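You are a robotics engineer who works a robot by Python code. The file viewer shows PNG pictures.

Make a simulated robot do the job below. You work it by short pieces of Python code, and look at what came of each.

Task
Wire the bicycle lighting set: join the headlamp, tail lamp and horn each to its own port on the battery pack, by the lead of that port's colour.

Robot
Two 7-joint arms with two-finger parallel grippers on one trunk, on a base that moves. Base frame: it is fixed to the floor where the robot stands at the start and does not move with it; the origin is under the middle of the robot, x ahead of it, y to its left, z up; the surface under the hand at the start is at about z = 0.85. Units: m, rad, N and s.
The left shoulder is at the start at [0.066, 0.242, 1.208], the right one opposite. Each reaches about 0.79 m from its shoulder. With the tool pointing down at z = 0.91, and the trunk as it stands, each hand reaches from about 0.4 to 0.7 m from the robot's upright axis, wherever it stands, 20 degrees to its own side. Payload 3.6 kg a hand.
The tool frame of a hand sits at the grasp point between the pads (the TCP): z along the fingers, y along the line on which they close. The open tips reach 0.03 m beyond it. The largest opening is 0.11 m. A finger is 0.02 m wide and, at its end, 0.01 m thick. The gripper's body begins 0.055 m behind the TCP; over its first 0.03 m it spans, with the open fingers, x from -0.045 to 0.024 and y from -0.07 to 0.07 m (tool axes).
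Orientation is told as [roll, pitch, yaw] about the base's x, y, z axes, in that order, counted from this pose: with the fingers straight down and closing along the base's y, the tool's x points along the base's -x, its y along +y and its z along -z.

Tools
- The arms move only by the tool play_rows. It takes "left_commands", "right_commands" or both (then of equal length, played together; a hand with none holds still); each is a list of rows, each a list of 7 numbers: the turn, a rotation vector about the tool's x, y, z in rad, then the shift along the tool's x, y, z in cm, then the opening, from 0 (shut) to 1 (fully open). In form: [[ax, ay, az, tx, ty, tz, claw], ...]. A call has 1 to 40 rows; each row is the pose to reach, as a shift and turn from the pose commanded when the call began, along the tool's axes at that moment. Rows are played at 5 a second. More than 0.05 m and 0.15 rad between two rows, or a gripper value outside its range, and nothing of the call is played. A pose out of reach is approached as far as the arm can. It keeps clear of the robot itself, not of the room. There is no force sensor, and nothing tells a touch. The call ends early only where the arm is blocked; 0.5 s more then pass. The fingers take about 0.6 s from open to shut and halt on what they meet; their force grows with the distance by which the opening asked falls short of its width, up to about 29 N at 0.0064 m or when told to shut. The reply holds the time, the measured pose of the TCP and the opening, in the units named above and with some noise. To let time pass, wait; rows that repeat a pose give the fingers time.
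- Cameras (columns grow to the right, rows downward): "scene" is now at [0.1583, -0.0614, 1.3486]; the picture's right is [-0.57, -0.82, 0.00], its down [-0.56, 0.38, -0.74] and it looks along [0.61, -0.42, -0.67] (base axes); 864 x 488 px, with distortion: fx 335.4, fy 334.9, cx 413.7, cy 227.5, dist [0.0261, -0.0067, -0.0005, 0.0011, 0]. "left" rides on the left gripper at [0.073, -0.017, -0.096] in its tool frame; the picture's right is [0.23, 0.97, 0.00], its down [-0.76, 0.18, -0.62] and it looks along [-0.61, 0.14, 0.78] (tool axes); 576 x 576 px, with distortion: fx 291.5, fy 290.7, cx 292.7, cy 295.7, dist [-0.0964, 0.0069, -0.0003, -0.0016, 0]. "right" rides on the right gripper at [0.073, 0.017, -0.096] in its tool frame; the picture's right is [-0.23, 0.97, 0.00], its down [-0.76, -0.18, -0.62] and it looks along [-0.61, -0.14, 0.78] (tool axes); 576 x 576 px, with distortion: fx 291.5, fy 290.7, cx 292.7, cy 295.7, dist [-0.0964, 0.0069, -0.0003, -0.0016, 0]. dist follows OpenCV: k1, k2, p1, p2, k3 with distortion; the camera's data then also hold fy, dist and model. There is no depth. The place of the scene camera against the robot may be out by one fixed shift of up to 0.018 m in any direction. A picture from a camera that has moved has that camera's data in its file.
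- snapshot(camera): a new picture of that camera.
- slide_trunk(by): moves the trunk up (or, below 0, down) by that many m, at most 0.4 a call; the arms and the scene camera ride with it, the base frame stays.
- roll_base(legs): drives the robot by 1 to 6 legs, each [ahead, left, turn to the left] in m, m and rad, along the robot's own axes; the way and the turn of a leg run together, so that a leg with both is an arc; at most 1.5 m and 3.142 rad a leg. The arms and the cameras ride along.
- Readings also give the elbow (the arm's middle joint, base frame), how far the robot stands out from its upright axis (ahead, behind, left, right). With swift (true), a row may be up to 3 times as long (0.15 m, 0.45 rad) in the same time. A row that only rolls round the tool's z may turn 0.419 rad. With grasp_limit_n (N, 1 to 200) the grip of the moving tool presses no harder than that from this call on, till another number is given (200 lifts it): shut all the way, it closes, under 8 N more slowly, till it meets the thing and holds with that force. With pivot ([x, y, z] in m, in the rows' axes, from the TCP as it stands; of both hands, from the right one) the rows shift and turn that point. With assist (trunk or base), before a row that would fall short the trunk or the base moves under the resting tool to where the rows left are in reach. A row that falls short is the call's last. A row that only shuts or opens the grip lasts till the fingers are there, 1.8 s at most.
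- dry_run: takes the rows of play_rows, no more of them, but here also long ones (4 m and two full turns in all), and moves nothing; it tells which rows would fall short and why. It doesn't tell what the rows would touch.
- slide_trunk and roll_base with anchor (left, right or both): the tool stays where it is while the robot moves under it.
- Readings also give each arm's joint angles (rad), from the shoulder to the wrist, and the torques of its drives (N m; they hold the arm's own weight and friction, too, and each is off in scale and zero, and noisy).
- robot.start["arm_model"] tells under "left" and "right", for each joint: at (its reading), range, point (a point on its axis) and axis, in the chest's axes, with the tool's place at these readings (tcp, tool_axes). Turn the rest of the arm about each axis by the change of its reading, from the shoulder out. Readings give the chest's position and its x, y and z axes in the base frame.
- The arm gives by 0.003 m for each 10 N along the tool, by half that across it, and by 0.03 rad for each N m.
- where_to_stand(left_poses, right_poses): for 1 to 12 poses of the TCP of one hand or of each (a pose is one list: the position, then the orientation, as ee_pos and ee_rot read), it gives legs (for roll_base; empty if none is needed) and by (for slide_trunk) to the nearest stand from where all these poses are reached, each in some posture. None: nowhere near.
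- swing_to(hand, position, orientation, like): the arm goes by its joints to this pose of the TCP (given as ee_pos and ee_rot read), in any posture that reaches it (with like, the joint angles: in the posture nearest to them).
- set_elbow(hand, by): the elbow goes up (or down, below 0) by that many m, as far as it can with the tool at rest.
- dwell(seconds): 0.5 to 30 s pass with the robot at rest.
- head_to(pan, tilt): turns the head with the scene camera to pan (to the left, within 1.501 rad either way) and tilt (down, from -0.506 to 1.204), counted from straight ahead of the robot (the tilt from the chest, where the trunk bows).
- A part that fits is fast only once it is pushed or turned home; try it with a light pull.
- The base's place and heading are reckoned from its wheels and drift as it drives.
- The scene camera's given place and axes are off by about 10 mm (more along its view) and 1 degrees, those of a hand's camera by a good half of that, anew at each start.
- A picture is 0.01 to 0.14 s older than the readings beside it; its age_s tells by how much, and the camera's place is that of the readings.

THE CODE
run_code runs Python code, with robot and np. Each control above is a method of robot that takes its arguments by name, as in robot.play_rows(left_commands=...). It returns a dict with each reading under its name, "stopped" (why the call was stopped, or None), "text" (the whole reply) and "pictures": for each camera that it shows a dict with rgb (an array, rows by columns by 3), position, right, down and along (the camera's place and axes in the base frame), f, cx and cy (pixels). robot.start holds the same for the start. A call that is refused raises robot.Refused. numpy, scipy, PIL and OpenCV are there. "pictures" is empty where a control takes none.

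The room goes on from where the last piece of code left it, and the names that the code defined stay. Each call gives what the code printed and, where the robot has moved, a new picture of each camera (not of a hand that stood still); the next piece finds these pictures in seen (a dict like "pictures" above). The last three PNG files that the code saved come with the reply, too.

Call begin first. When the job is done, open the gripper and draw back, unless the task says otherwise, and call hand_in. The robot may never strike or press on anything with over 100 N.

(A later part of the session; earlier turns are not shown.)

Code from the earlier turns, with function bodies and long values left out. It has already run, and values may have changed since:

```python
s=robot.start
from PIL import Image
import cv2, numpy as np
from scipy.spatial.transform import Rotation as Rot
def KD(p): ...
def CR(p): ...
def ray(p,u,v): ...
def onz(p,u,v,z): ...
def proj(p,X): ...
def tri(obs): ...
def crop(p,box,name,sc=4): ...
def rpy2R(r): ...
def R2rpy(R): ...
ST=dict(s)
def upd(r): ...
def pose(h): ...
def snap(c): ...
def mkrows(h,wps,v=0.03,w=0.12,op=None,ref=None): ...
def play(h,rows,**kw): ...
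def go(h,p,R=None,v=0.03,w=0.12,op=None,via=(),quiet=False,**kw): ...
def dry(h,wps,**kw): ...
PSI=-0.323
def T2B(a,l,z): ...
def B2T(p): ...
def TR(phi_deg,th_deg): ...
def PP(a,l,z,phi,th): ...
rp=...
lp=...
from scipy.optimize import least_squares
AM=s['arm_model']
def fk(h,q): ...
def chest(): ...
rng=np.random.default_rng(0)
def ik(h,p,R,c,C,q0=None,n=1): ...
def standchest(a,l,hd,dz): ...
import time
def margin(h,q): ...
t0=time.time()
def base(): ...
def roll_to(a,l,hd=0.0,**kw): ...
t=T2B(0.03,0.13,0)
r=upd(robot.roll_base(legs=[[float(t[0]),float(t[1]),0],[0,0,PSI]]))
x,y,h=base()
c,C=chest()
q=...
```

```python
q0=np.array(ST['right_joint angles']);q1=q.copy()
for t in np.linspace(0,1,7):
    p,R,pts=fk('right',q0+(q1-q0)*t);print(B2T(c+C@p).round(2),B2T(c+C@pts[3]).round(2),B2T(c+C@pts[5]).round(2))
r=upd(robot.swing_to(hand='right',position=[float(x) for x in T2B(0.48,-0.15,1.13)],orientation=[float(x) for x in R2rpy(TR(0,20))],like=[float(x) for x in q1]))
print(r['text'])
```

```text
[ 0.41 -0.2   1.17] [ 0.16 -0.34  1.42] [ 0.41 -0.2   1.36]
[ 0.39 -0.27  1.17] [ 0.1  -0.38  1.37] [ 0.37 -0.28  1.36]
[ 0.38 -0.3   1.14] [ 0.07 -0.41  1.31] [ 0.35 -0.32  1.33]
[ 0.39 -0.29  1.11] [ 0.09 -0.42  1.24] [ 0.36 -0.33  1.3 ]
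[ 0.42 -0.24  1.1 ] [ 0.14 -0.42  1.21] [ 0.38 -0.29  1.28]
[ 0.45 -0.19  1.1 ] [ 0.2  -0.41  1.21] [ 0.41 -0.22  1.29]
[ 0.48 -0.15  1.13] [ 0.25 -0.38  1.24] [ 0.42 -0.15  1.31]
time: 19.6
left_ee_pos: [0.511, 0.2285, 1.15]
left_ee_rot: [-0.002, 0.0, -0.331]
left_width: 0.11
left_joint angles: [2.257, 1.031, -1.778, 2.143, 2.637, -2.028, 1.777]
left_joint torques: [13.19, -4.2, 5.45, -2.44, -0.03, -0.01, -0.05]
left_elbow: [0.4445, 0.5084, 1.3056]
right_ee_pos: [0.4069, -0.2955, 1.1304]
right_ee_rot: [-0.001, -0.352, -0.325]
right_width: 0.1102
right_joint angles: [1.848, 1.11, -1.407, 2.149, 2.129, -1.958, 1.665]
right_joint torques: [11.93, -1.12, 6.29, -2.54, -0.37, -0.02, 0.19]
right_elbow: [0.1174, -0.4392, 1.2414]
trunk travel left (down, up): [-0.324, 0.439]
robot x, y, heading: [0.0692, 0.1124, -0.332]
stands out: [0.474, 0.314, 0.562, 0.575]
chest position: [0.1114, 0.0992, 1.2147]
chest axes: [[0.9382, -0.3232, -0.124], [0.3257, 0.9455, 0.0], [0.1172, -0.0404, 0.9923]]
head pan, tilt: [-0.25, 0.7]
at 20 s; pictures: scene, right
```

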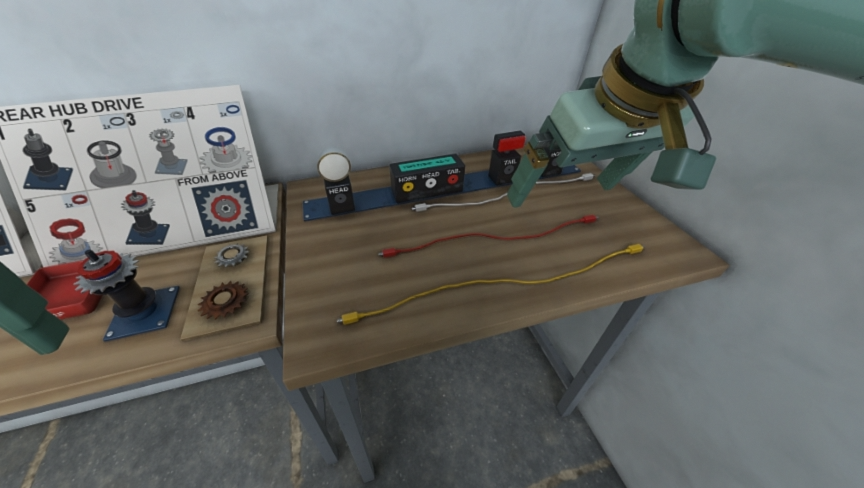

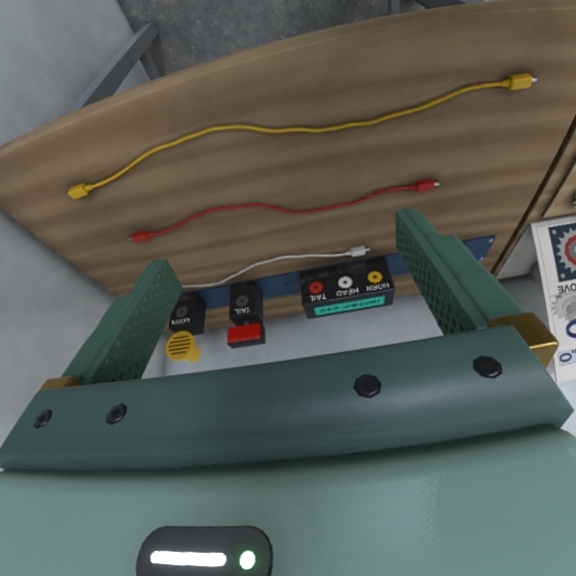

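```python
r=go('left',T2B(0.47,0.33,1.10),TR(-115,25))
print(ST['left_joint angles'])
```

```text
left at [0.5493 0.1627 1.0992] err mm [-1.1 -1.1 -0.8] rot err 0.0043 w 0.11 elbow [0.4833, 0.4737, 1.2033]
[1.602, 0.934, -1.26, 1.833, 2.609, -1.96, -0.412]
at 24 s; pictures: scene, left
```

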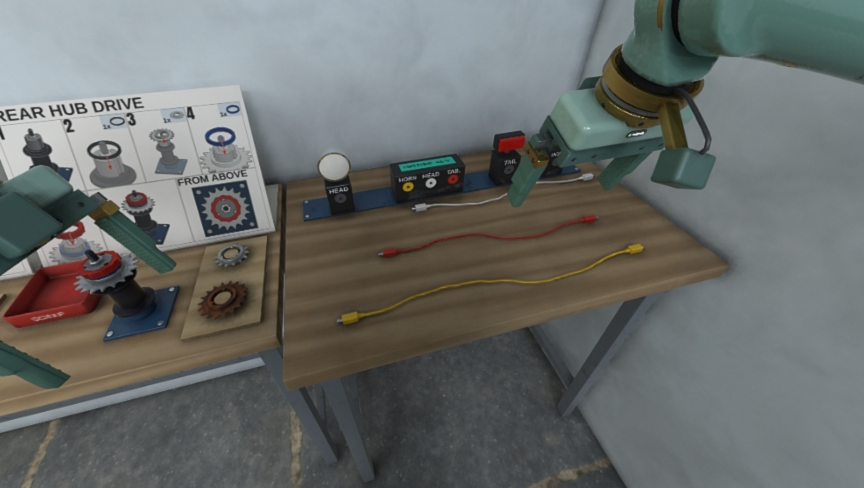

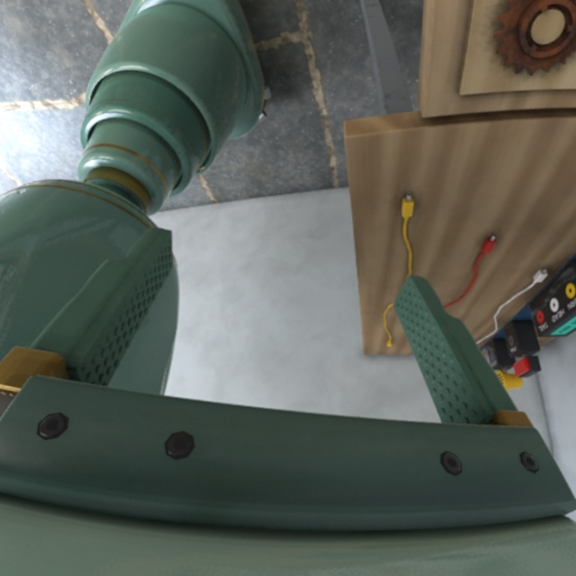

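```python
Lp=seen['left']
def onl(p,u,v,l):
    o,d=ray(p,u,v);o=B2T(o);d=B2T(d);return o+d*(l-o[1])/d[1]
def ona(p,u,v,a):
    o,d=ray(p,u,v);o=B2T(o);d=B2T(d);return o+d*(a-o[0])/d[0]
for uv in [(165,390),(178,300),(172,250),(150,213),(172,195),(195,175),(230,140),(262,110)]: print(uv,onl(Lp,*uv,0.16)-[0.03,0,0])
print(B2T(onz(Lp,345,125,.85)),B2T(onz(Lp,364,354,.85)))
```

```text
(165, 390) [0.2623 0.16   1.1213]
(178, 300) [0.2458 0.16   1.0134]
(172, 250) [0.2105 0.16   0.9347]
(150, 213) [0.1413 0.16   0.856 ]
(172, 195) [0.1708 0.16   0.8212]
(195, 175) [0.2012 0.16   0.7799]
(230, 140) [0.2463 0.16   0.6969]
(262, 110) [0.293  0.16   0.6153]
[0.484  0.2482 0.85  ] [ 0.491  -0.6026  0.85  ]
at 24 s; pictures: none, as the robot has not moved
```

```python
r=go('left',T2B(0.45,0.36,1.17),TR(-30,15))
r=roll_to(0.20,0.06)
upd(robot.head_to(pan=-0.3,tilt=0.75))
print(ST['chest position'],ST['right_elbow'])
```

```text
left at [0.5416 0.2004 1.1697] err mm [ 0.6  1.9 -0.3] rot err 0.01 w 0.11 elbow [0.4501, 0.5094, 1.278]
base T [0.2009 0.0619 0.    ] -0.010000000000000009 [0.475, 0.321, 0.564, 0.575]
[0.2495, -0.0171, 1.2146] [0.2551, -0.5563, 1.242]
at 30 s; pictures: scene, right, left
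```

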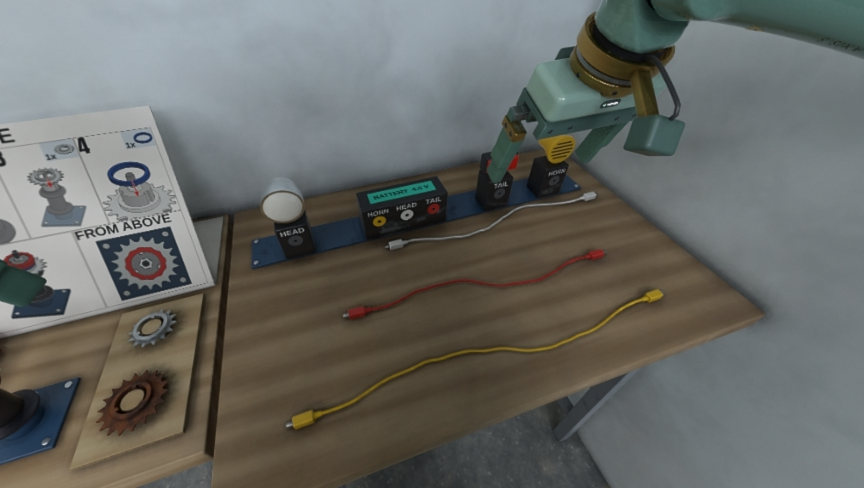

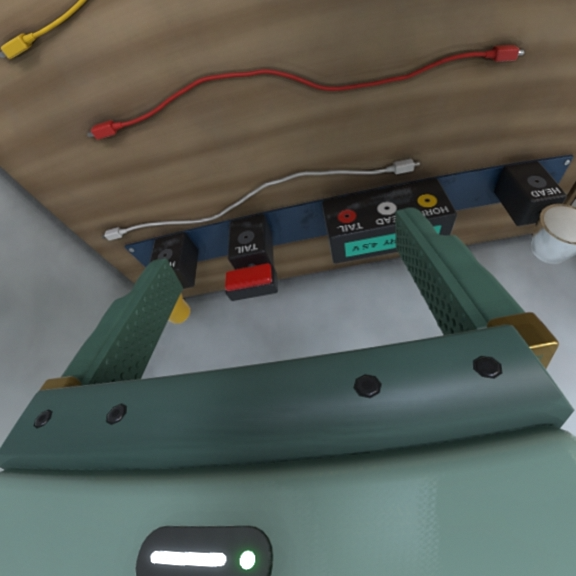

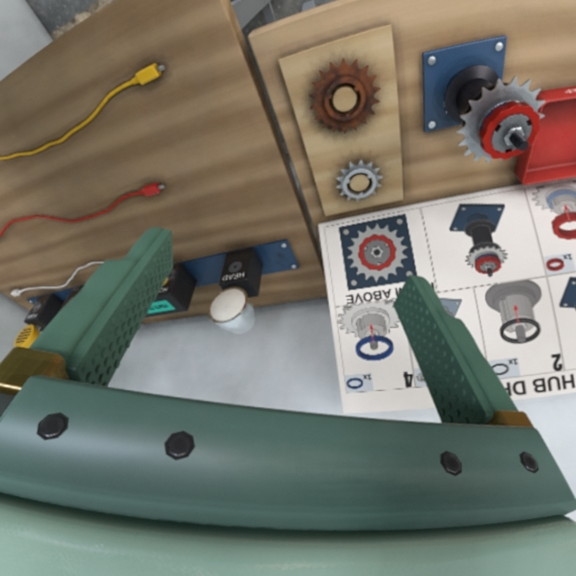

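```python
r=upd(robot.slide_trunk(by=-0.07)); print(ST['chest position'],ST['chest axes'],B2T(ST['right_ee_pos']),B2T(ST['left_ee_pos']),ST['stands out'])
V=[]
def view(c='right',store=True):
    r=upd(robot.snapshot(camera=c)); p=dict(r['pictures'][c])
    if c!='scene': p['tp'],p['tR']=pose(c)
    p['cam']=c
    if store: V.append(p)
    return p
def gT(h,a,l,z,phi,th,**kw):
    r=go(h,T2B(a,l,z),TR(phi,th),quiet=True,**kw); pp,RR=pose(h)
    print(h,'T',B2T(pp),'rot err %.4f'%np.linalg.norm(Rot.from_matrix(RR.T@TR(phi,th)).as_rotvec()),'w',ST[h+'_width'],'elb',B2T(ST[h+'_elbow']).round(2),'q',np.round(ST[h+'_joint angles'],2),'out',ST['stands out'][3]); return r
gT('right',0.74,-0.12,0.97,0,30); p=view()
print(robot.snapshot(camera='right').keys())
crop(p,(0,0,576,400),'a.png',2)
```

```text
[0.2695, -0.0241, 1.1462] [[0.9285, -0.3213, -0.1859], [0.327, 0.945, -0.0001], [0.1757, -0.0607, 0.9826]] [ 0.6442 -0.2183  1.0614] [0.6131 0.2941 1.1008] [0.473, 0.322, 0.571, 0.582]
right T [ 0.7401 -0.1189  0.9684] rot err 0.0041 w 0.1102 elb [ 0.52 -0.38  1.11] q [ 1.64  0.77 -1.45  2.02  1.56 -1.76  1.78] out 0.503
dict_keys(['stopped', 'text', 'taken', 'pictures'])
at 33 s; pictures: scene, right, left, a.png
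```

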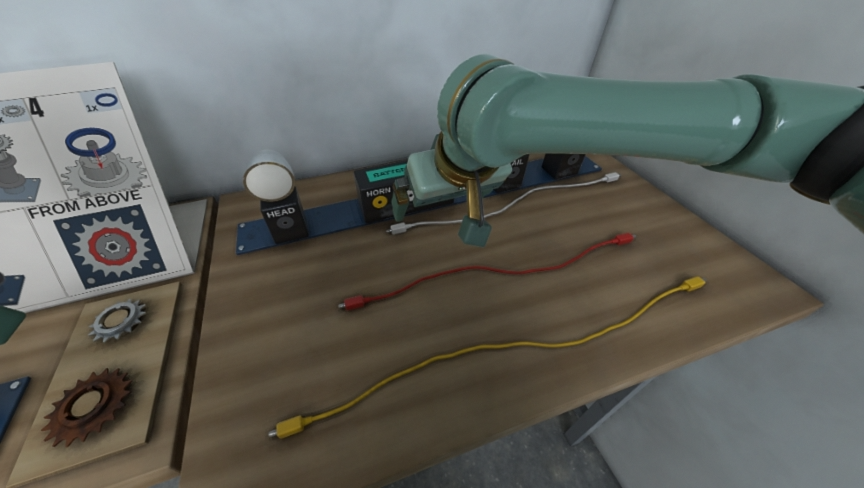

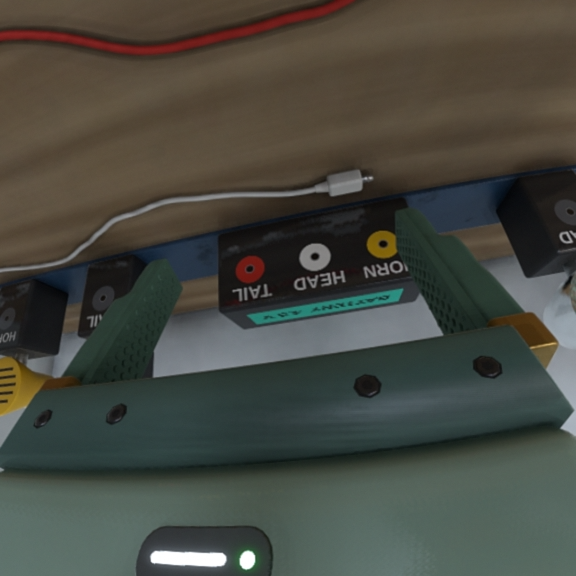

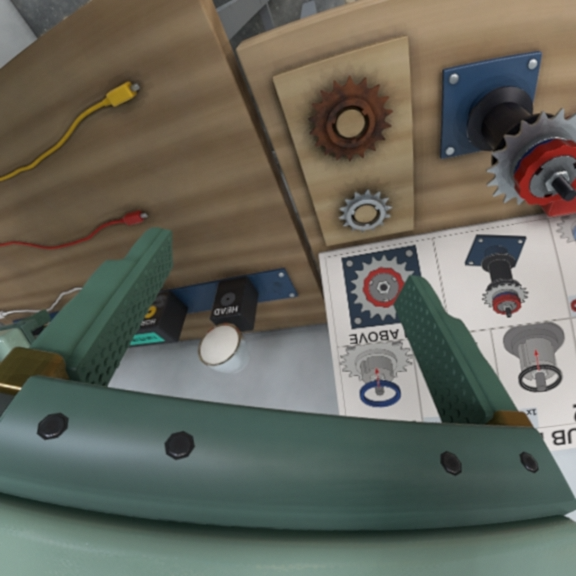

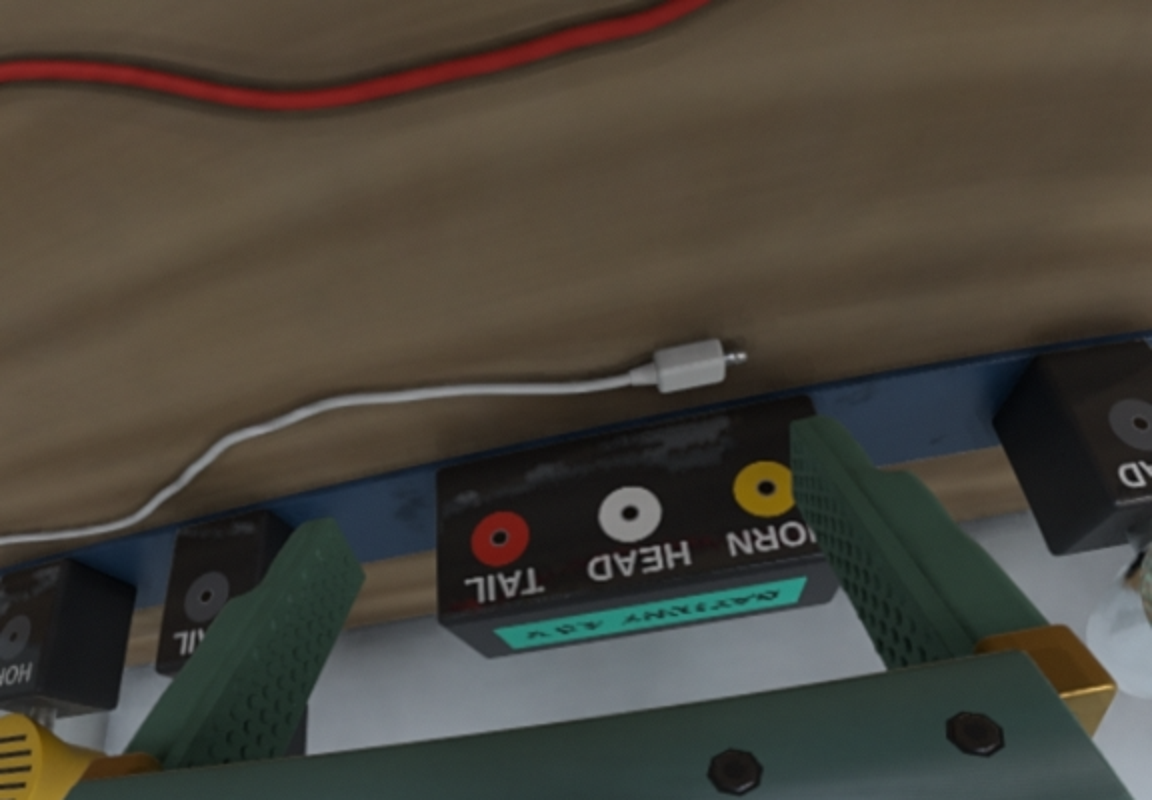

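```python
for a,l,z,phi,th in [(0.77,-0.10,0.93,0,35),(0.76,-0.17,0.96,35,30),(0.77,-0.13,1.03,50,10),(0.77,-0.10,1.02,-35,15),(0.76,-0.07,0.95,-30,35),(0.68,-0.12,0.93,0,40),(0.77,-0.33,0.94,0,35),(0.77,-0.40,0.95,-25,30),(0.76,-0.38,1.0,15,20)]:
    gT('right',a,l,z,phi,th); robot.dwell(seconds=0.5); view()
def sheet(ps,name,box=(0,0,576,400),cols=3,sc=1):
    w,h=(box[2]-box[0])*sc,(box[3]-box[1])*sc; rows=(len(ps)+cols-1)//cols
    im=Image.new('RGB',(w*cols,h*rows))
    for i,p in enumerate(ps): im.paste(Image.fromarray(p['rgb']).crop(box).resize((w,h),Image.BICUBIC),((i%cols)*w,(i//cols)*h))
    im.save(name)
sheet(V[1:],'a.png')
```

```text
right T [ 0.7701 -0.0989  0.9303] rot err 0.0044 w 0.1102 elb [ 0.53 -0.36  1.09] q [ 1.53  0.69 -1.47  1.92  1.31 -1.65  1.75] out 0.482
right T [ 0.7593 -0.1706  0.9602] rot err 0.0045 w 0.1102 elb [ 0.47 -0.42  1.11] q [ 1.53  0.98 -1.33  1.87  1.7  -1.35  0.66] out 0.556
right T [ 0.7708 -0.1299  1.0287] rot err 0.0089 w 0.1102 elb [ 0.54 -0.35  1.16] q [ 1.83  0.66 -1.44  1.52  2.24 -1.92  0.6 ] out 0.48
right T [ 0.7694 -0.101   1.0214] rot err 0.0100 w 0.1102 elb [ 0.55 -0.3   1.22] q [ 2.08  0.49 -1.82  1.57  2.15 -1.8   2.23] out 0.435
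right T [ 0.7605 -0.0699  0.9486] rot err 0.0077 w 0.1102 elb [ 0.57 -0.27  1.2 ] q [ 1.99  0.38 -1.97  1.8   1.66 -1.73  2.53] out 0.4
right T [ 0.6805 -0.1209  0.9306] rot err 0.0023 w 0.1102 elb [ 0.51 -0.39  1.17] q [ 1.93  0.81 -2.01  2.33  1.15 -1.54  2.18] out 0.522
right T [ 0.7701 -0.33    0.9434] rot err 0.0037 w 0.1102 elb [ 0.41 -0.46  1.16] q [ 1.96  1.21 -1.98  1.84  1.42 -1.02  1.08] out 0.595
right T [ 0.7674 -0.3978  0.9487] rot err 0.0105 w 0.1102 elb [ 0.42 -0.46  1.17] q [ 1.99  1.18 -1.98  1.68  1.54 -1.27  1.41] out 0.589
right T [ 0.7638 -0.3793  0.9985] rot err 0.0067 w 0.1102 elb [ 0.42 -0.46  1.18] q [ 2.03  1.18 -1.86  1.53  2.05 -1.42  0.47] out 0.584
at 53 s; pictures: scene, right, a.png
```

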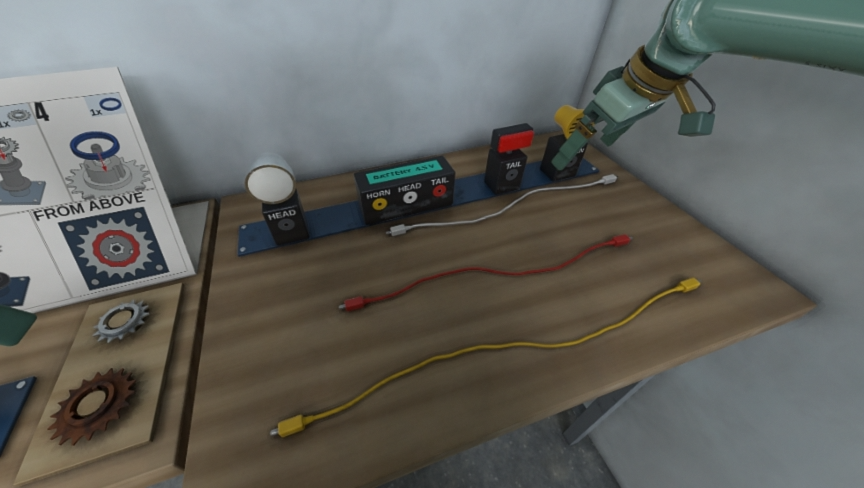

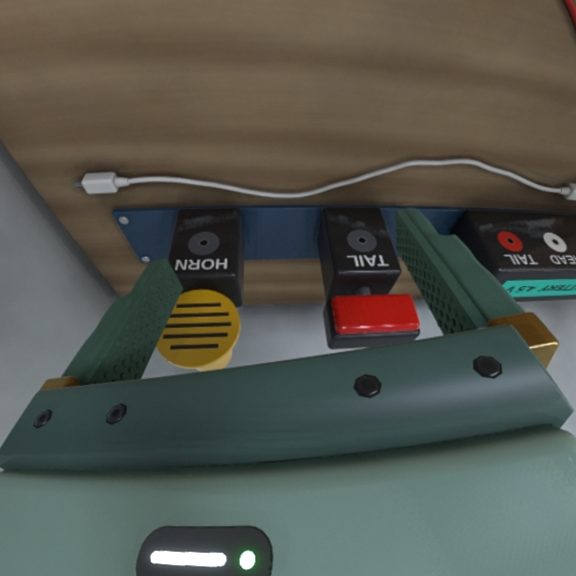

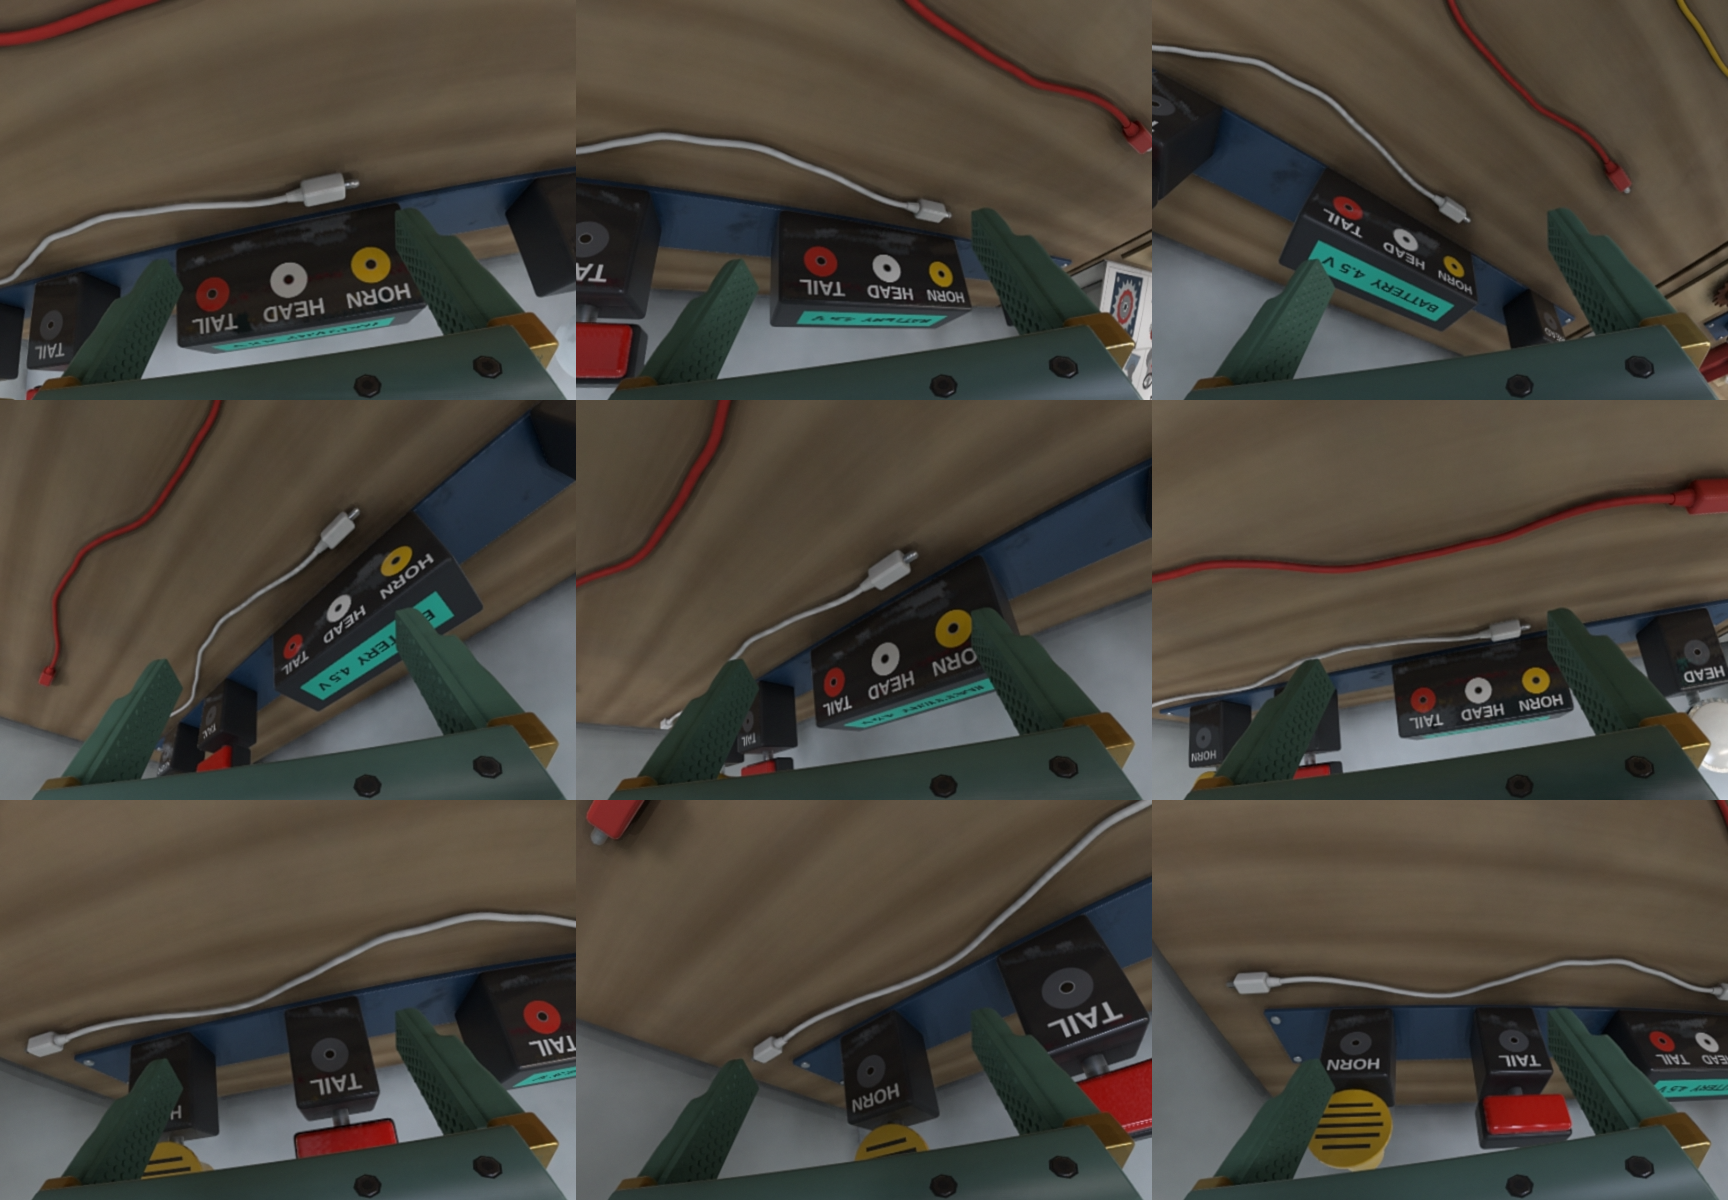

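```python
from scipy import ndimage as ndi
OBS={0:dict(red=(249.5,269),white=(314.5,256.5),yellow=(383,244),tail=(102,298),head=(570,211)),
1:dict(red=(212,293),white=(289,279),yellow=(370.5,264),tail=(51,325)),
2:dict(red=(244,261),white=(310.5,267.5),yellow=(365,274),tail=(9,238)),
3:dict(red=(195,208),white=(253,239),yellow=(301,266)),
4:dict(red=(293,246),white=(339,208),yellow=(396,161)),
5:dict(red=(258,282),white=(309,259),yellow=(377,228)),
6:dict(red=(271,299),white=(326,290),yellow=(384,280),head=(545,252),horn=(51,337)),
7:dict(tail=(329,254),red=(542,216)),8:dict(horn=(294,271),tail=(491,187)),
9:dict(horn=(203,243),tail=(362,240),red=(510,240),white=(555,242))}
CAL={'right':np.zeros(6),'left':np.zeros(6),'scene':np.zeros(6)}
def cor(p,x=None):
    x=CAL[p['cam']] if x is None else x
    C=CR(p);U,_,Vt=np.linalg.svd(C);C=U@Vt
    q=dict(p);q['position']=p['position']+C@x[3:6];C2=C@Rot.from_rotvec(x[:3]).as_matrix()
    q['right'],q['down'],q['along']=C2.T
    if len(x)>6: q['f']=p['f']*(1+x[6]);q['fy']=p['fy']*(1+x[6]);q['cx']=p['cx']+x[7];q['cy']=p['cy']+x[8]
    return q
def BA(OBS,cam='right',intr=False):
    names=sorted({n for o in OBS.values() for n in o})
    X0=np.array([tri([(V[i],*o[n]) for i,o in OBS.items() if n in o])[0] for n in names])
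    nc=9 if intr else 6
    def f(x,rep=False):
        X=x[nc:].reshape(-1,3);res=[]
        for i,o in OBS.items():
            q=cor(V[i],x[:nc]);ids=[names.index(n) for n in o]
            e=np.atleast_2d(proj(q,X[ids]))-np.array(list(o.values()));res.append(e.ravel())
            if rep: print(i,dict(zip(o,map(list,e.round(1).tolist()))))
        return np.r_[np.concatenate(res),x[:3]/0.02*.5,x[3:6]/0.01*.5,(x[6:9]/[.01,3,3]*.5 if intr else [])]
    r=least_squares(f,np.r_[np.zeros(nc),X0.ravel()],loss='soft_l1',f_scale=1.0,x_scale='jac');f(r.x,True)
    cov=np.linalg.inv(r.jac.T@r.jac)*np.mean(r.fun**2)
    print('cal',r.x[:nc],'sd',np.sqrt(np.diag(cov))[:nc],'rms',np.sqrt(np.mean(r.fun**2)))
    return r.x[:nc],dict(zip(names,r.x[nc:].reshape(-1,3)))
x,PT=BA(OBS)
for n in PT: print(n,B2T(PT[n]))
```

```text
0 {'red': [0.4, -0.2], 'white': [0.6, -0.1], 'yellow': [0.6, -0.2], 'tail': [0.1, -0.0], 'head': [0.6, 0.1]}
1 {'red': [-0.1, -0.1], 'white': [-1.0, -0.4], 'yellow': [-0.5, -0.5], 'tail': [-1.2, -0.7]}
2 {'red': [0.1, -0.1], 'white': [-0.2, 0.1], 'yellow': [-0.5, -0.6], 'tail': [0.1, 1.4]}
3 {'red': [0.1, -0.4], 'white': [0.2, 0.2], 'yellow': [0.5, -0.0]}
4 {'red': [0.6, 0.1], 'white': [0.8, -0.2], 'yellow': [2.0, -0.5]}
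5 {'red': [-0.4, 0.2], 'white': [-0.5, 0.5], 'yellow': [-0.4, 1.6]}
6 {'red': [-0.2, 0.7], 'white': [0.1, 0.2], 'yellow': [-0.4, 0.3], 'head': [-0.8, -0.2], 'horn': [0.6, 0.8]}
7 {'tail': [1.6, -1.0], 'red': [0.3, -0.5]}
8 {'horn': [-0.2, -0.5], 'tail': [-0.4, 0.4]}
9 {'horn': [-0.1, 0.0], 'tail': [-0.2, 0.1], 'red': [-0.6, 1.1], 'white': [-0.1, -0.1]}
cal [-0.0125  0.0024 -0.0033  0.0062 -0.0011  0.0035] sd [0.0031 0.002  0.0012 0.0006 0.0014 0.0006] rms 0.5819966476051164
head [0.8437 0.105  0.8991]
horn [ 0.8402 -0.4353  0.8997]
red [ 0.8428 -0.1608  0.8992]
tail [ 0.8405 -0.3057  0.8999]
white [ 0.8428 -0.1055  0.8994]
yellow [ 0.843  -0.0503  0.8995]
at 53 s; pictures: none, as the robot has not moved
```

```python
CAL['right']=x
from PIL import ImageDraw
def zoom(p,u,v,hw=40,sc=8,marks=(),grid=10):
    u0,v0=int(u-hw),int(v-hw)
    im=Image.fromarray(p['rgb']).crop((u0,v0,u0+2*hw,v0+2*hw)).resize((2*hw*sc,2*hw*sc),Image.BICUBIC);d=ImageDraw.Draw(im)
    if grid:
        for g in range((u0//grid+1)*grid,u0+2*hw,grid): X=(g-u0+.5)*sc;d.line([X,0,X,8],fill='cyan');d.text((X+2,8),str(g),fill='cyan')
        for g in range((v0//grid+1)*grid,v0+2*hw,grid): Y=(g-v0+.5)*sc;d.line([0,Y,8,Y],fill='cyan');d.text((10,Y-5),str(g),fill='cyan')
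    for m in marks:
        m=np.atleast_2d(m);pts=[((a-u0+.5)*sc,(b-v0+.5)*sc) for a,b in m]
        if len(pts)==1: X,Y=pts[0];d.line([X-5,Y,X+5,Y],fill='lime');d.line([X,Y-5,X,Y+5],fill='lime')
        else: d.line(pts,fill='lime')
    return im
def cat(ims,name,cols=3):
    w,h=ims[0].size;rows=(len(ims)+cols-1)//cols;im=Image.new('RGB',(w*min(cols,len(ims)),h*rows))
    for i,m in enumerate(ims): im.paste(m,((i%cols)*w,(i//cols)*h))
    im.save(name)
cat([zoom(V[1],323,190,40,7),zoom(V[2],355,210,40,7),zoom(V[3],300,210,40,7),zoom(V[4],338,130,40,7),zoom(V[5],312,170,40,7),zoom(V[1],289,279,40,7)],'a.png')
```

```text
at 53 s; pictures: a.png
```

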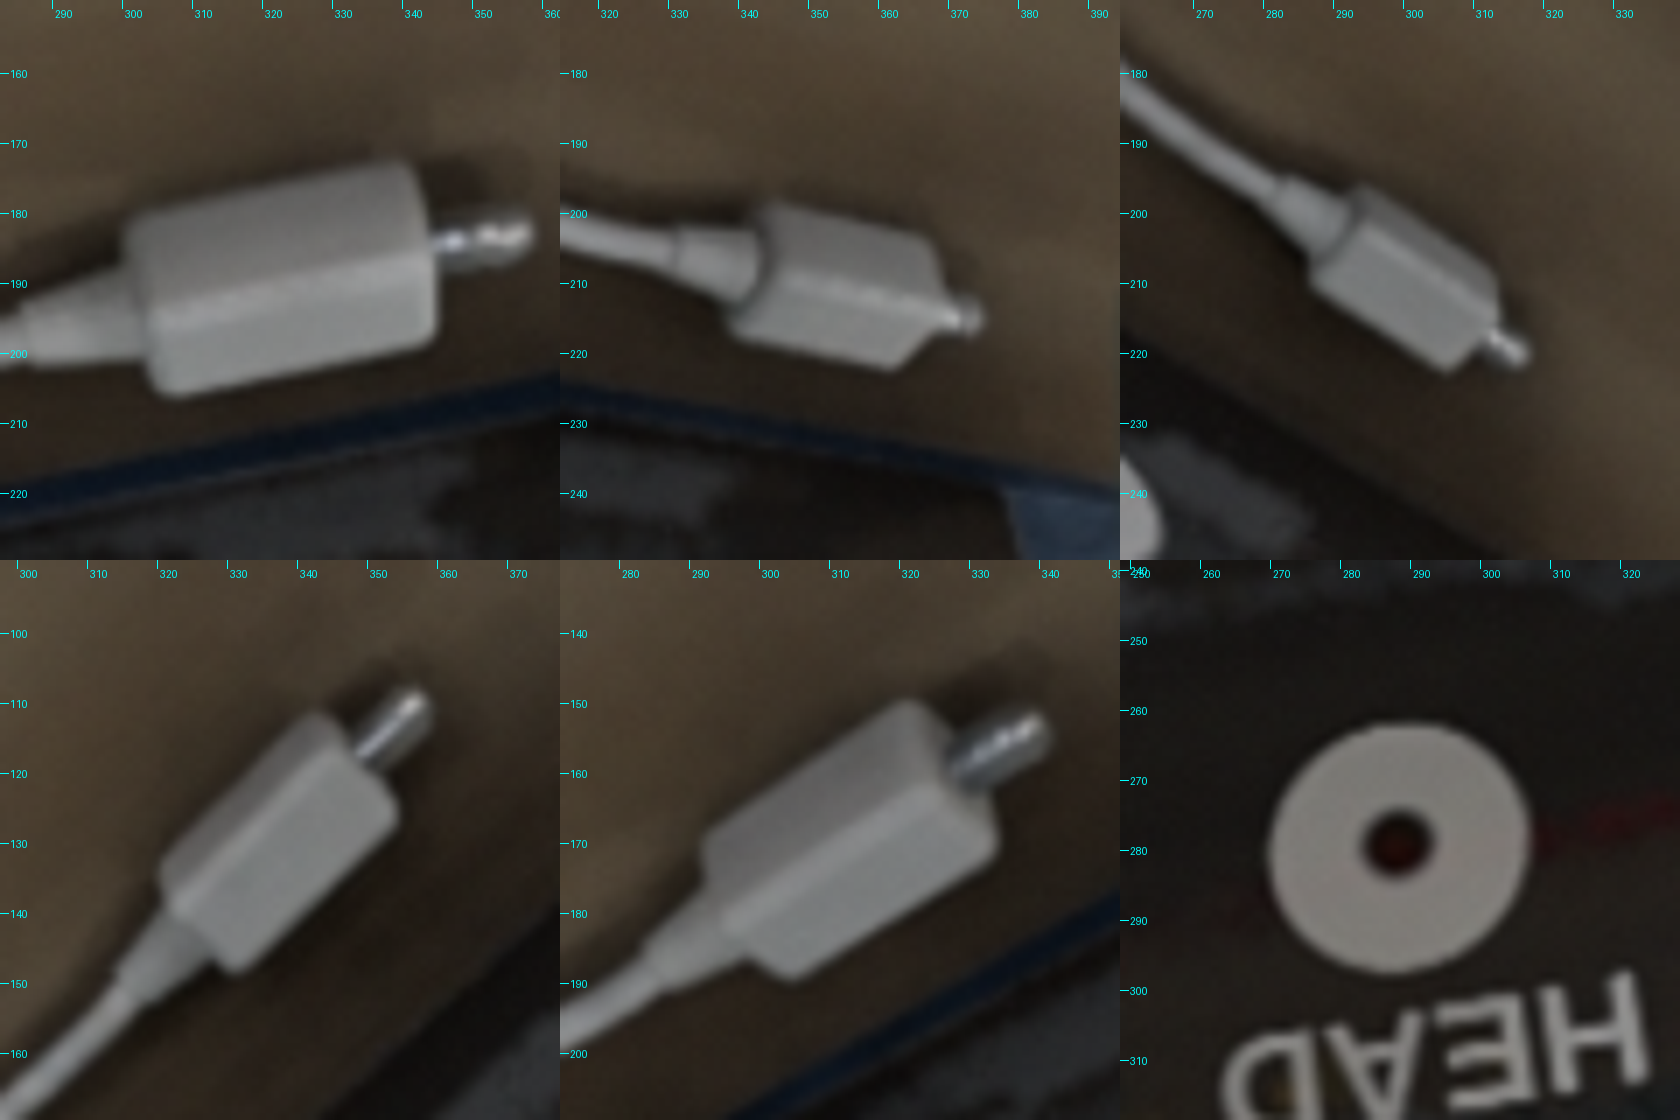

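```python
def triV(d): 
    X,e=tri([(cor(V[i]),*uv) for i,uv in d.items()]); return B2T(X),e
tip,e=triV({1:(358.5,183),2:(375,215),3:(318,221),4:(358,108.5),5:(341,153)});print(tip,e)
rear,e=triV({1:(286,197.5),2:(331,204.5),3:(282,197),4:(316,151.5),5:(284,188.5)});print(rear,e,np.linalg.norm(tip-rear))
def plugpts(c,R,L,W,H,r=0.002):
    # rounded box sample points; plug axes: x to the pin, y across, z up
    P=[]
    for sx in(-1,1):
        for sy in(-1,1):
            for sz in(-1,1):
                for t in np.linspace(0,np.pi/2,4):
                    P.append([sx*L/2,sy*(W/2-r+r*np.cos(t)),sz*(H/2-r+r*np.sin(t))])
    return c+np.array(P)@R.T
def hull(uv):
    h=cv2.convexHull(uv.astype(np.float32))[:,0].astype(float);return np.vstack([h,h[:1]])
def PR(yaw,pitch=0,roll=0): return Rot.from_euler('xyz',[roll,pitch,yaw]).as_matrix()
def sdist(h,pts):
    out=[]
    for p in pts:
        a=h[:-1];b=h[1:];ab=b-a;t=np.clip(((p-a)*ab).sum(1)/((ab**2).sum(1)+1e-12),0,1)
        d=np.linalg.norm(a+ab*t[:,None]-p,axis=1).min()
        out.append(d*(1 if cv2.pointPolygonTest(h[:-1].astype(np.float32),(float(p[0]),float(p[1])),False)<0 else -1))
    return np.array(out)
E={1:[(310,177.8),(330,173.8),(343.3,180),(345,195),(335,200.7),(312,205.5),(300.2,184),(303.5,202)],
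2:[(350,199.3),(364,202.7),(369,209),(365,219.5),(356,221.3),(344,218.7)],
3:[(298,197.5),(310,206.3),(313.7,212),(308.5,221),(302,220.5),(290,213)],
4:[(325,127.5),(338,114.5),(346,113.5),(353,122),(350,131),(336,145),(328,146.5),(320.6,137)],
5:[(297,164.7),(315,152.5),(325,152),(333,165),(328,175.5),(310,186.5),(301,188),(291.8,173)]}
def f(x):
    c=T2B(*x[:3]);R=PR(PSI+x[3]);P=plugpts(c,R,*x[4:7],r=abs(x[7]))
    return np.concatenate([sdist(hull(proj(cor(V[i]),P)),np.array(e,float)) for i,e in E.items()]+[[(x[7]-.002)*300]])
r=least_squares(f,[*(tip+rear)/2,np.pi/2,.026,.014,.014,.002],diff_step=None,x_scale=[.001]*3+[.02]+[.001]*4,jac=lambda x:np.stack([(f(x+np.eye(8)[k]*(1e-4 if k!=3 else 3e-3))-f(x-np.eye(8)[k]*(1e-4 if k!=3 else 3e-3)))/(2*(1e-4 if k!=3 else 3e-3)) for k in range(8)],1))
print(r.x,np.degrees(r.x[3]),r.fun.round(1))
cat([zoom(V[9],200,290,90,3),zoom(V[9],365,290,90,3),zoom(V[9],105,190,45,6),zoom(V[8],290,310,90,3),zoom(V[8],490,240,85,3),zoom(V[7],330,290,90,3)],'a.png')
```

```text
[ 0.8128 -0.0502  0.8575] [0.0004, 0.0004, 0.0008, 0.0014, 0.001]
[ 0.8126 -0.0956  0.8572] [0.0004, 0.0007, 0.001, 0.0013, 0.0008] 0.04539996228457317
[ 0.8138 -0.0724  0.856   1.562   0.0253  0.0119  0.0115  0.    ] 89.49370577321983 [-0.6 -0.9  0.7  0.8  0.9  1.  -0.1  0.2 -0.5 -0.4 -0.4 -0.2  0.4  0.3 -0.  -0.5 -0.2  0.4  0.8  1.   0.7  0.6 -1.7 -1.8 -0.9 -0.4  1.5  1.3  0.8
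  0.8  1.1  0.6 -1.1 -1.  -1.6 -1.2 -0.6]
at 53 s; pictures: a.png
```

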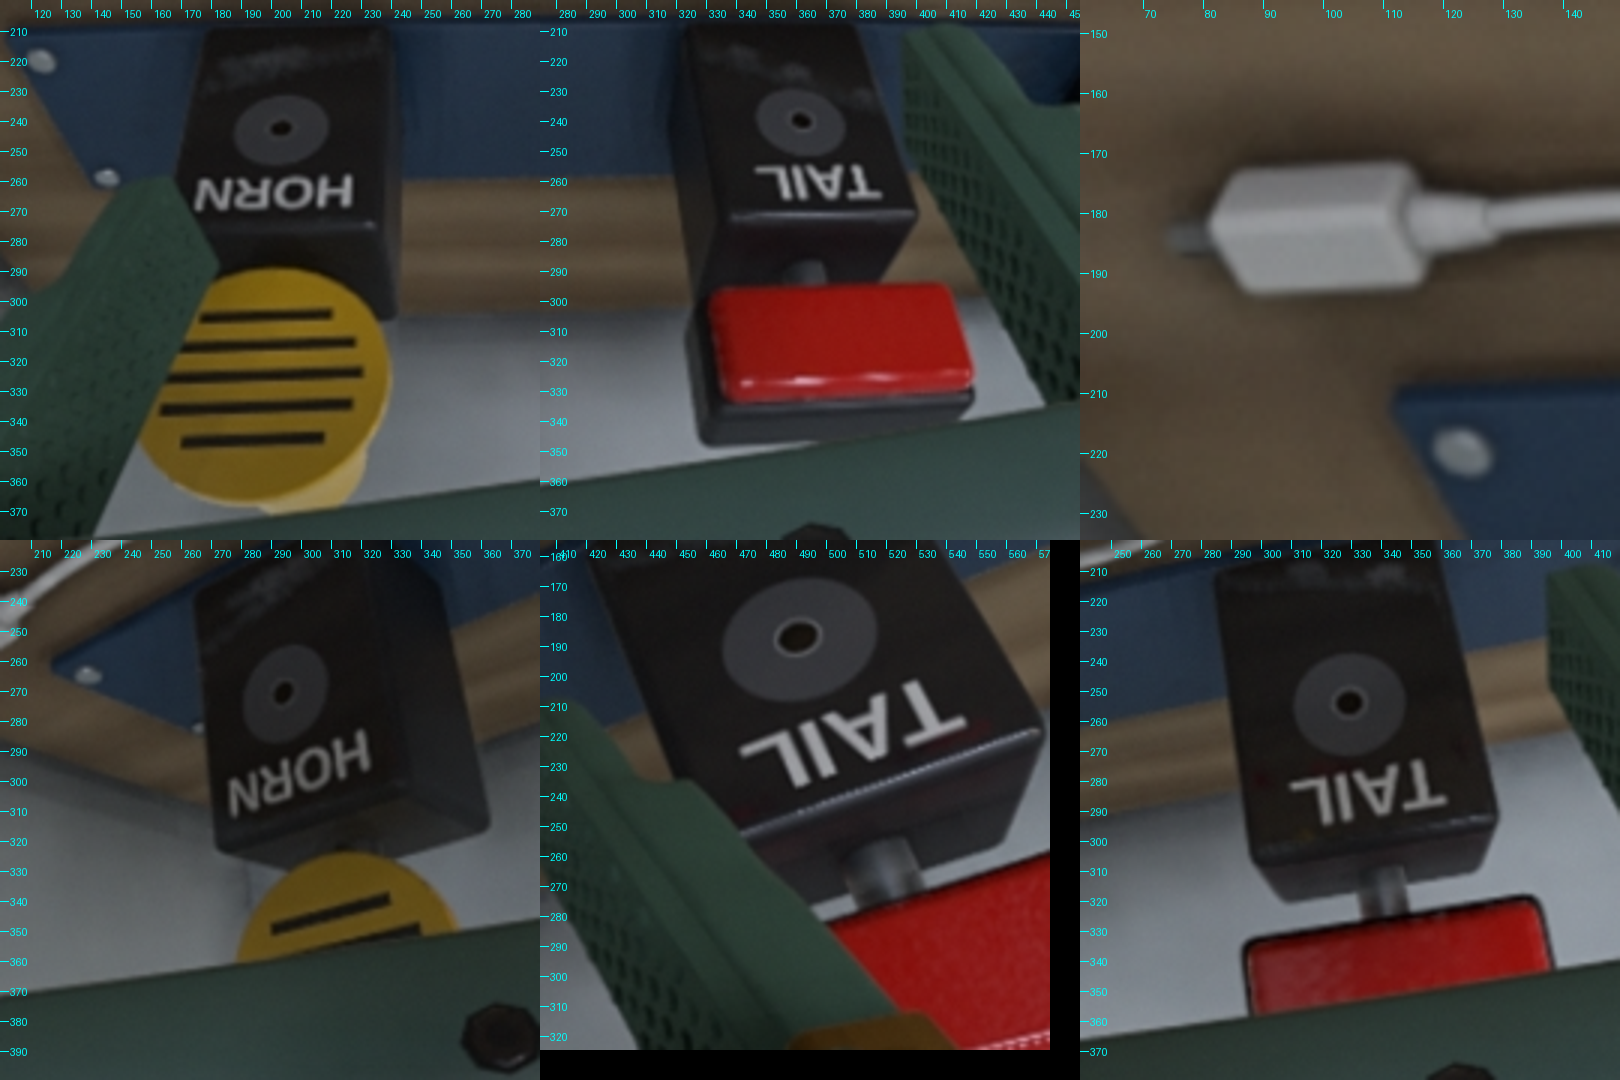

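```python
print('horn slot',triV({9:(217,304),8:(329,339)}),triV({9:(173,306),8:(290,350)}))
print('horn top',ona(cor(V[9]),190,367,.838))
print('tail lamp',triV({9:(331,297),7:(296,335)}),triV({9:(409,294),7:(392,319)}),ona(cor(V[9]),337,333,.85))
print('tail block top',ona(cor(V[9]),399,270,.841),ona(cor(V[9]),338,272,.841))
print('bat top',ona(cor(V[1]),179,343,.843),ona(cor(V[0]),219,313,.843),ona(cor(V[1]),177,250,.843),ona(cor(V[1]),398,205,.843))
print('wR',triV({9:(99,182),7:(44,243),8:(192,249)}),triV({9:(74,184),7:(26,246)}),triV({9:(128,180),7:(68,236),8:(210,234)}))
print('plate corner',triV({9:(111,209),8:(217,260)}))
print('ring dia',np.linalg.norm(ona(cor(V[1]),269.7,281,.843)-ona(cor(V[1]),307,278,.843)),'hole',np.linalg.norm(ona(cor(V[1]),283.3,279.5,.843)-ona(cor(V[1]),293.3,278.7,.843)))
print('pin dia',np.linalg.norm(onz(cor(V[4]),351,111.5,.857)-onz(cor(V[4]),356.5,116.5,.857)))
```

```text
horn slot (array([ 0.8491, -0.4214,  0.9522]), [0.001, 0.001]) (array([ 0.8485, -0.4532,  0.9529]), [0.001, 0.001])
horn top [ 0.838  -0.4339  1.0017]
tail lamp (array([ 0.8477, -0.3376,  0.9498]), [0.0002, 0.0002]) (array([ 0.8489, -0.2746,  0.9491]), [0.0004, 0.0004]) [ 0.85   -0.3369  0.9781]
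tail block top [ 0.841  -0.2814  0.9311] [ 0.841  -0.3308  0.9315]
bat top [ 0.843  -0.1876  0.931 ] [ 0.843  -0.1892  0.9334] [ 0.843  -0.1877  0.8594] [ 0.843  -0.0223  0.8608]
wR (array([ 0.8109, -0.5177,  0.8565]), [0.0004, 0.0008, 0.0011]) (array([ 0.8134, -0.5426,  0.8522]), [0.0005, 0.0005]) (array([ 0.811 , -0.4937,  0.8552]), [0.0006, 0.0015, 0.002])
plate corner (array([ 0.845 , -0.5245,  0.8511]), [0.0008, 0.0008])
ring dia 0.025707818213993677 hole 0.0068918987924589566
pin dia 0.006080098191309119
at 53 s; pictures: none, as the robot has not moved
```

```python
gT('right',0.66,-0.30,1.02,0,25,op=0.12); robot.dwell(seconds=0.8); upd(robot.dwell(seconds=0.5)); pf=view(); print(ST['right_width'],len(V)-1)
n0=len(V)
for a,l,z,phi,th in [(0.70,0.12,1.02,-20,20),(0.76,0.06,0.95,-10,30),(0.75,0.02,0.94,-50,35),(0.76,0.03,1.02,-70,15),(0.76,0.10,0.98,25,20)]:
    gT('left',a,l,z,phi,th); upd(robot.dwell(seconds=0.5)); view('left')
print(n0,len(V))
sheet(V[n0:],'a.png')
cat([zoom(pf,290,290,100,5)],'b.png')
```

```text
right T [ 0.6576 -0.2976  1.0214] rot err 0.0083 w 0.0135 elb [ 0.35 -0.48  1.17] q [ 2.15  1.4  -1.85  2.21  1.84 -1.57  1.3 ] out 0.612
0.0135 10
left T [0.7022 0.1216 1.0218] rot err 0.0091 w 0.11 elb [0.57 0.42 1.19] q [ 1.9   0.5  -1.57  1.9   1.94 -1.72  1.61] out 0.612
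left T [0.7562 0.0604 0.9502] rot err 0.0063 w 0.11 elb [0.59 0.36 1.14] q [ 1.73  0.27 -1.66  1.69  1.5  -1.59  1.81] out 0.612
left T [0.7516 0.0182 0.937 ] rot err 0.0079 w 0.11 elb [0.58 0.37 1.1 ] q [ 1.59  0.33 -1.54  1.65  1.45 -1.21  0.87] out 0.612
left T [0.7597 0.0295 1.0212] rot err 0.0039 w 0.11 elb [0.6  0.32 1.18] q [ 1.83  0.17 -1.5   1.28  2.16 -1.69  0.42] out 0.612
left T [0.76   0.1008 0.9789] rot err 0.0098 w 0.11 elb [0.58 0.33 1.23] q [ 2.05  0.18 -1.95  1.51  2.01 -1.59  2.25] out 0.612
11 16
at 67 s; pictures: scene, right, left, a.png, b.png
```

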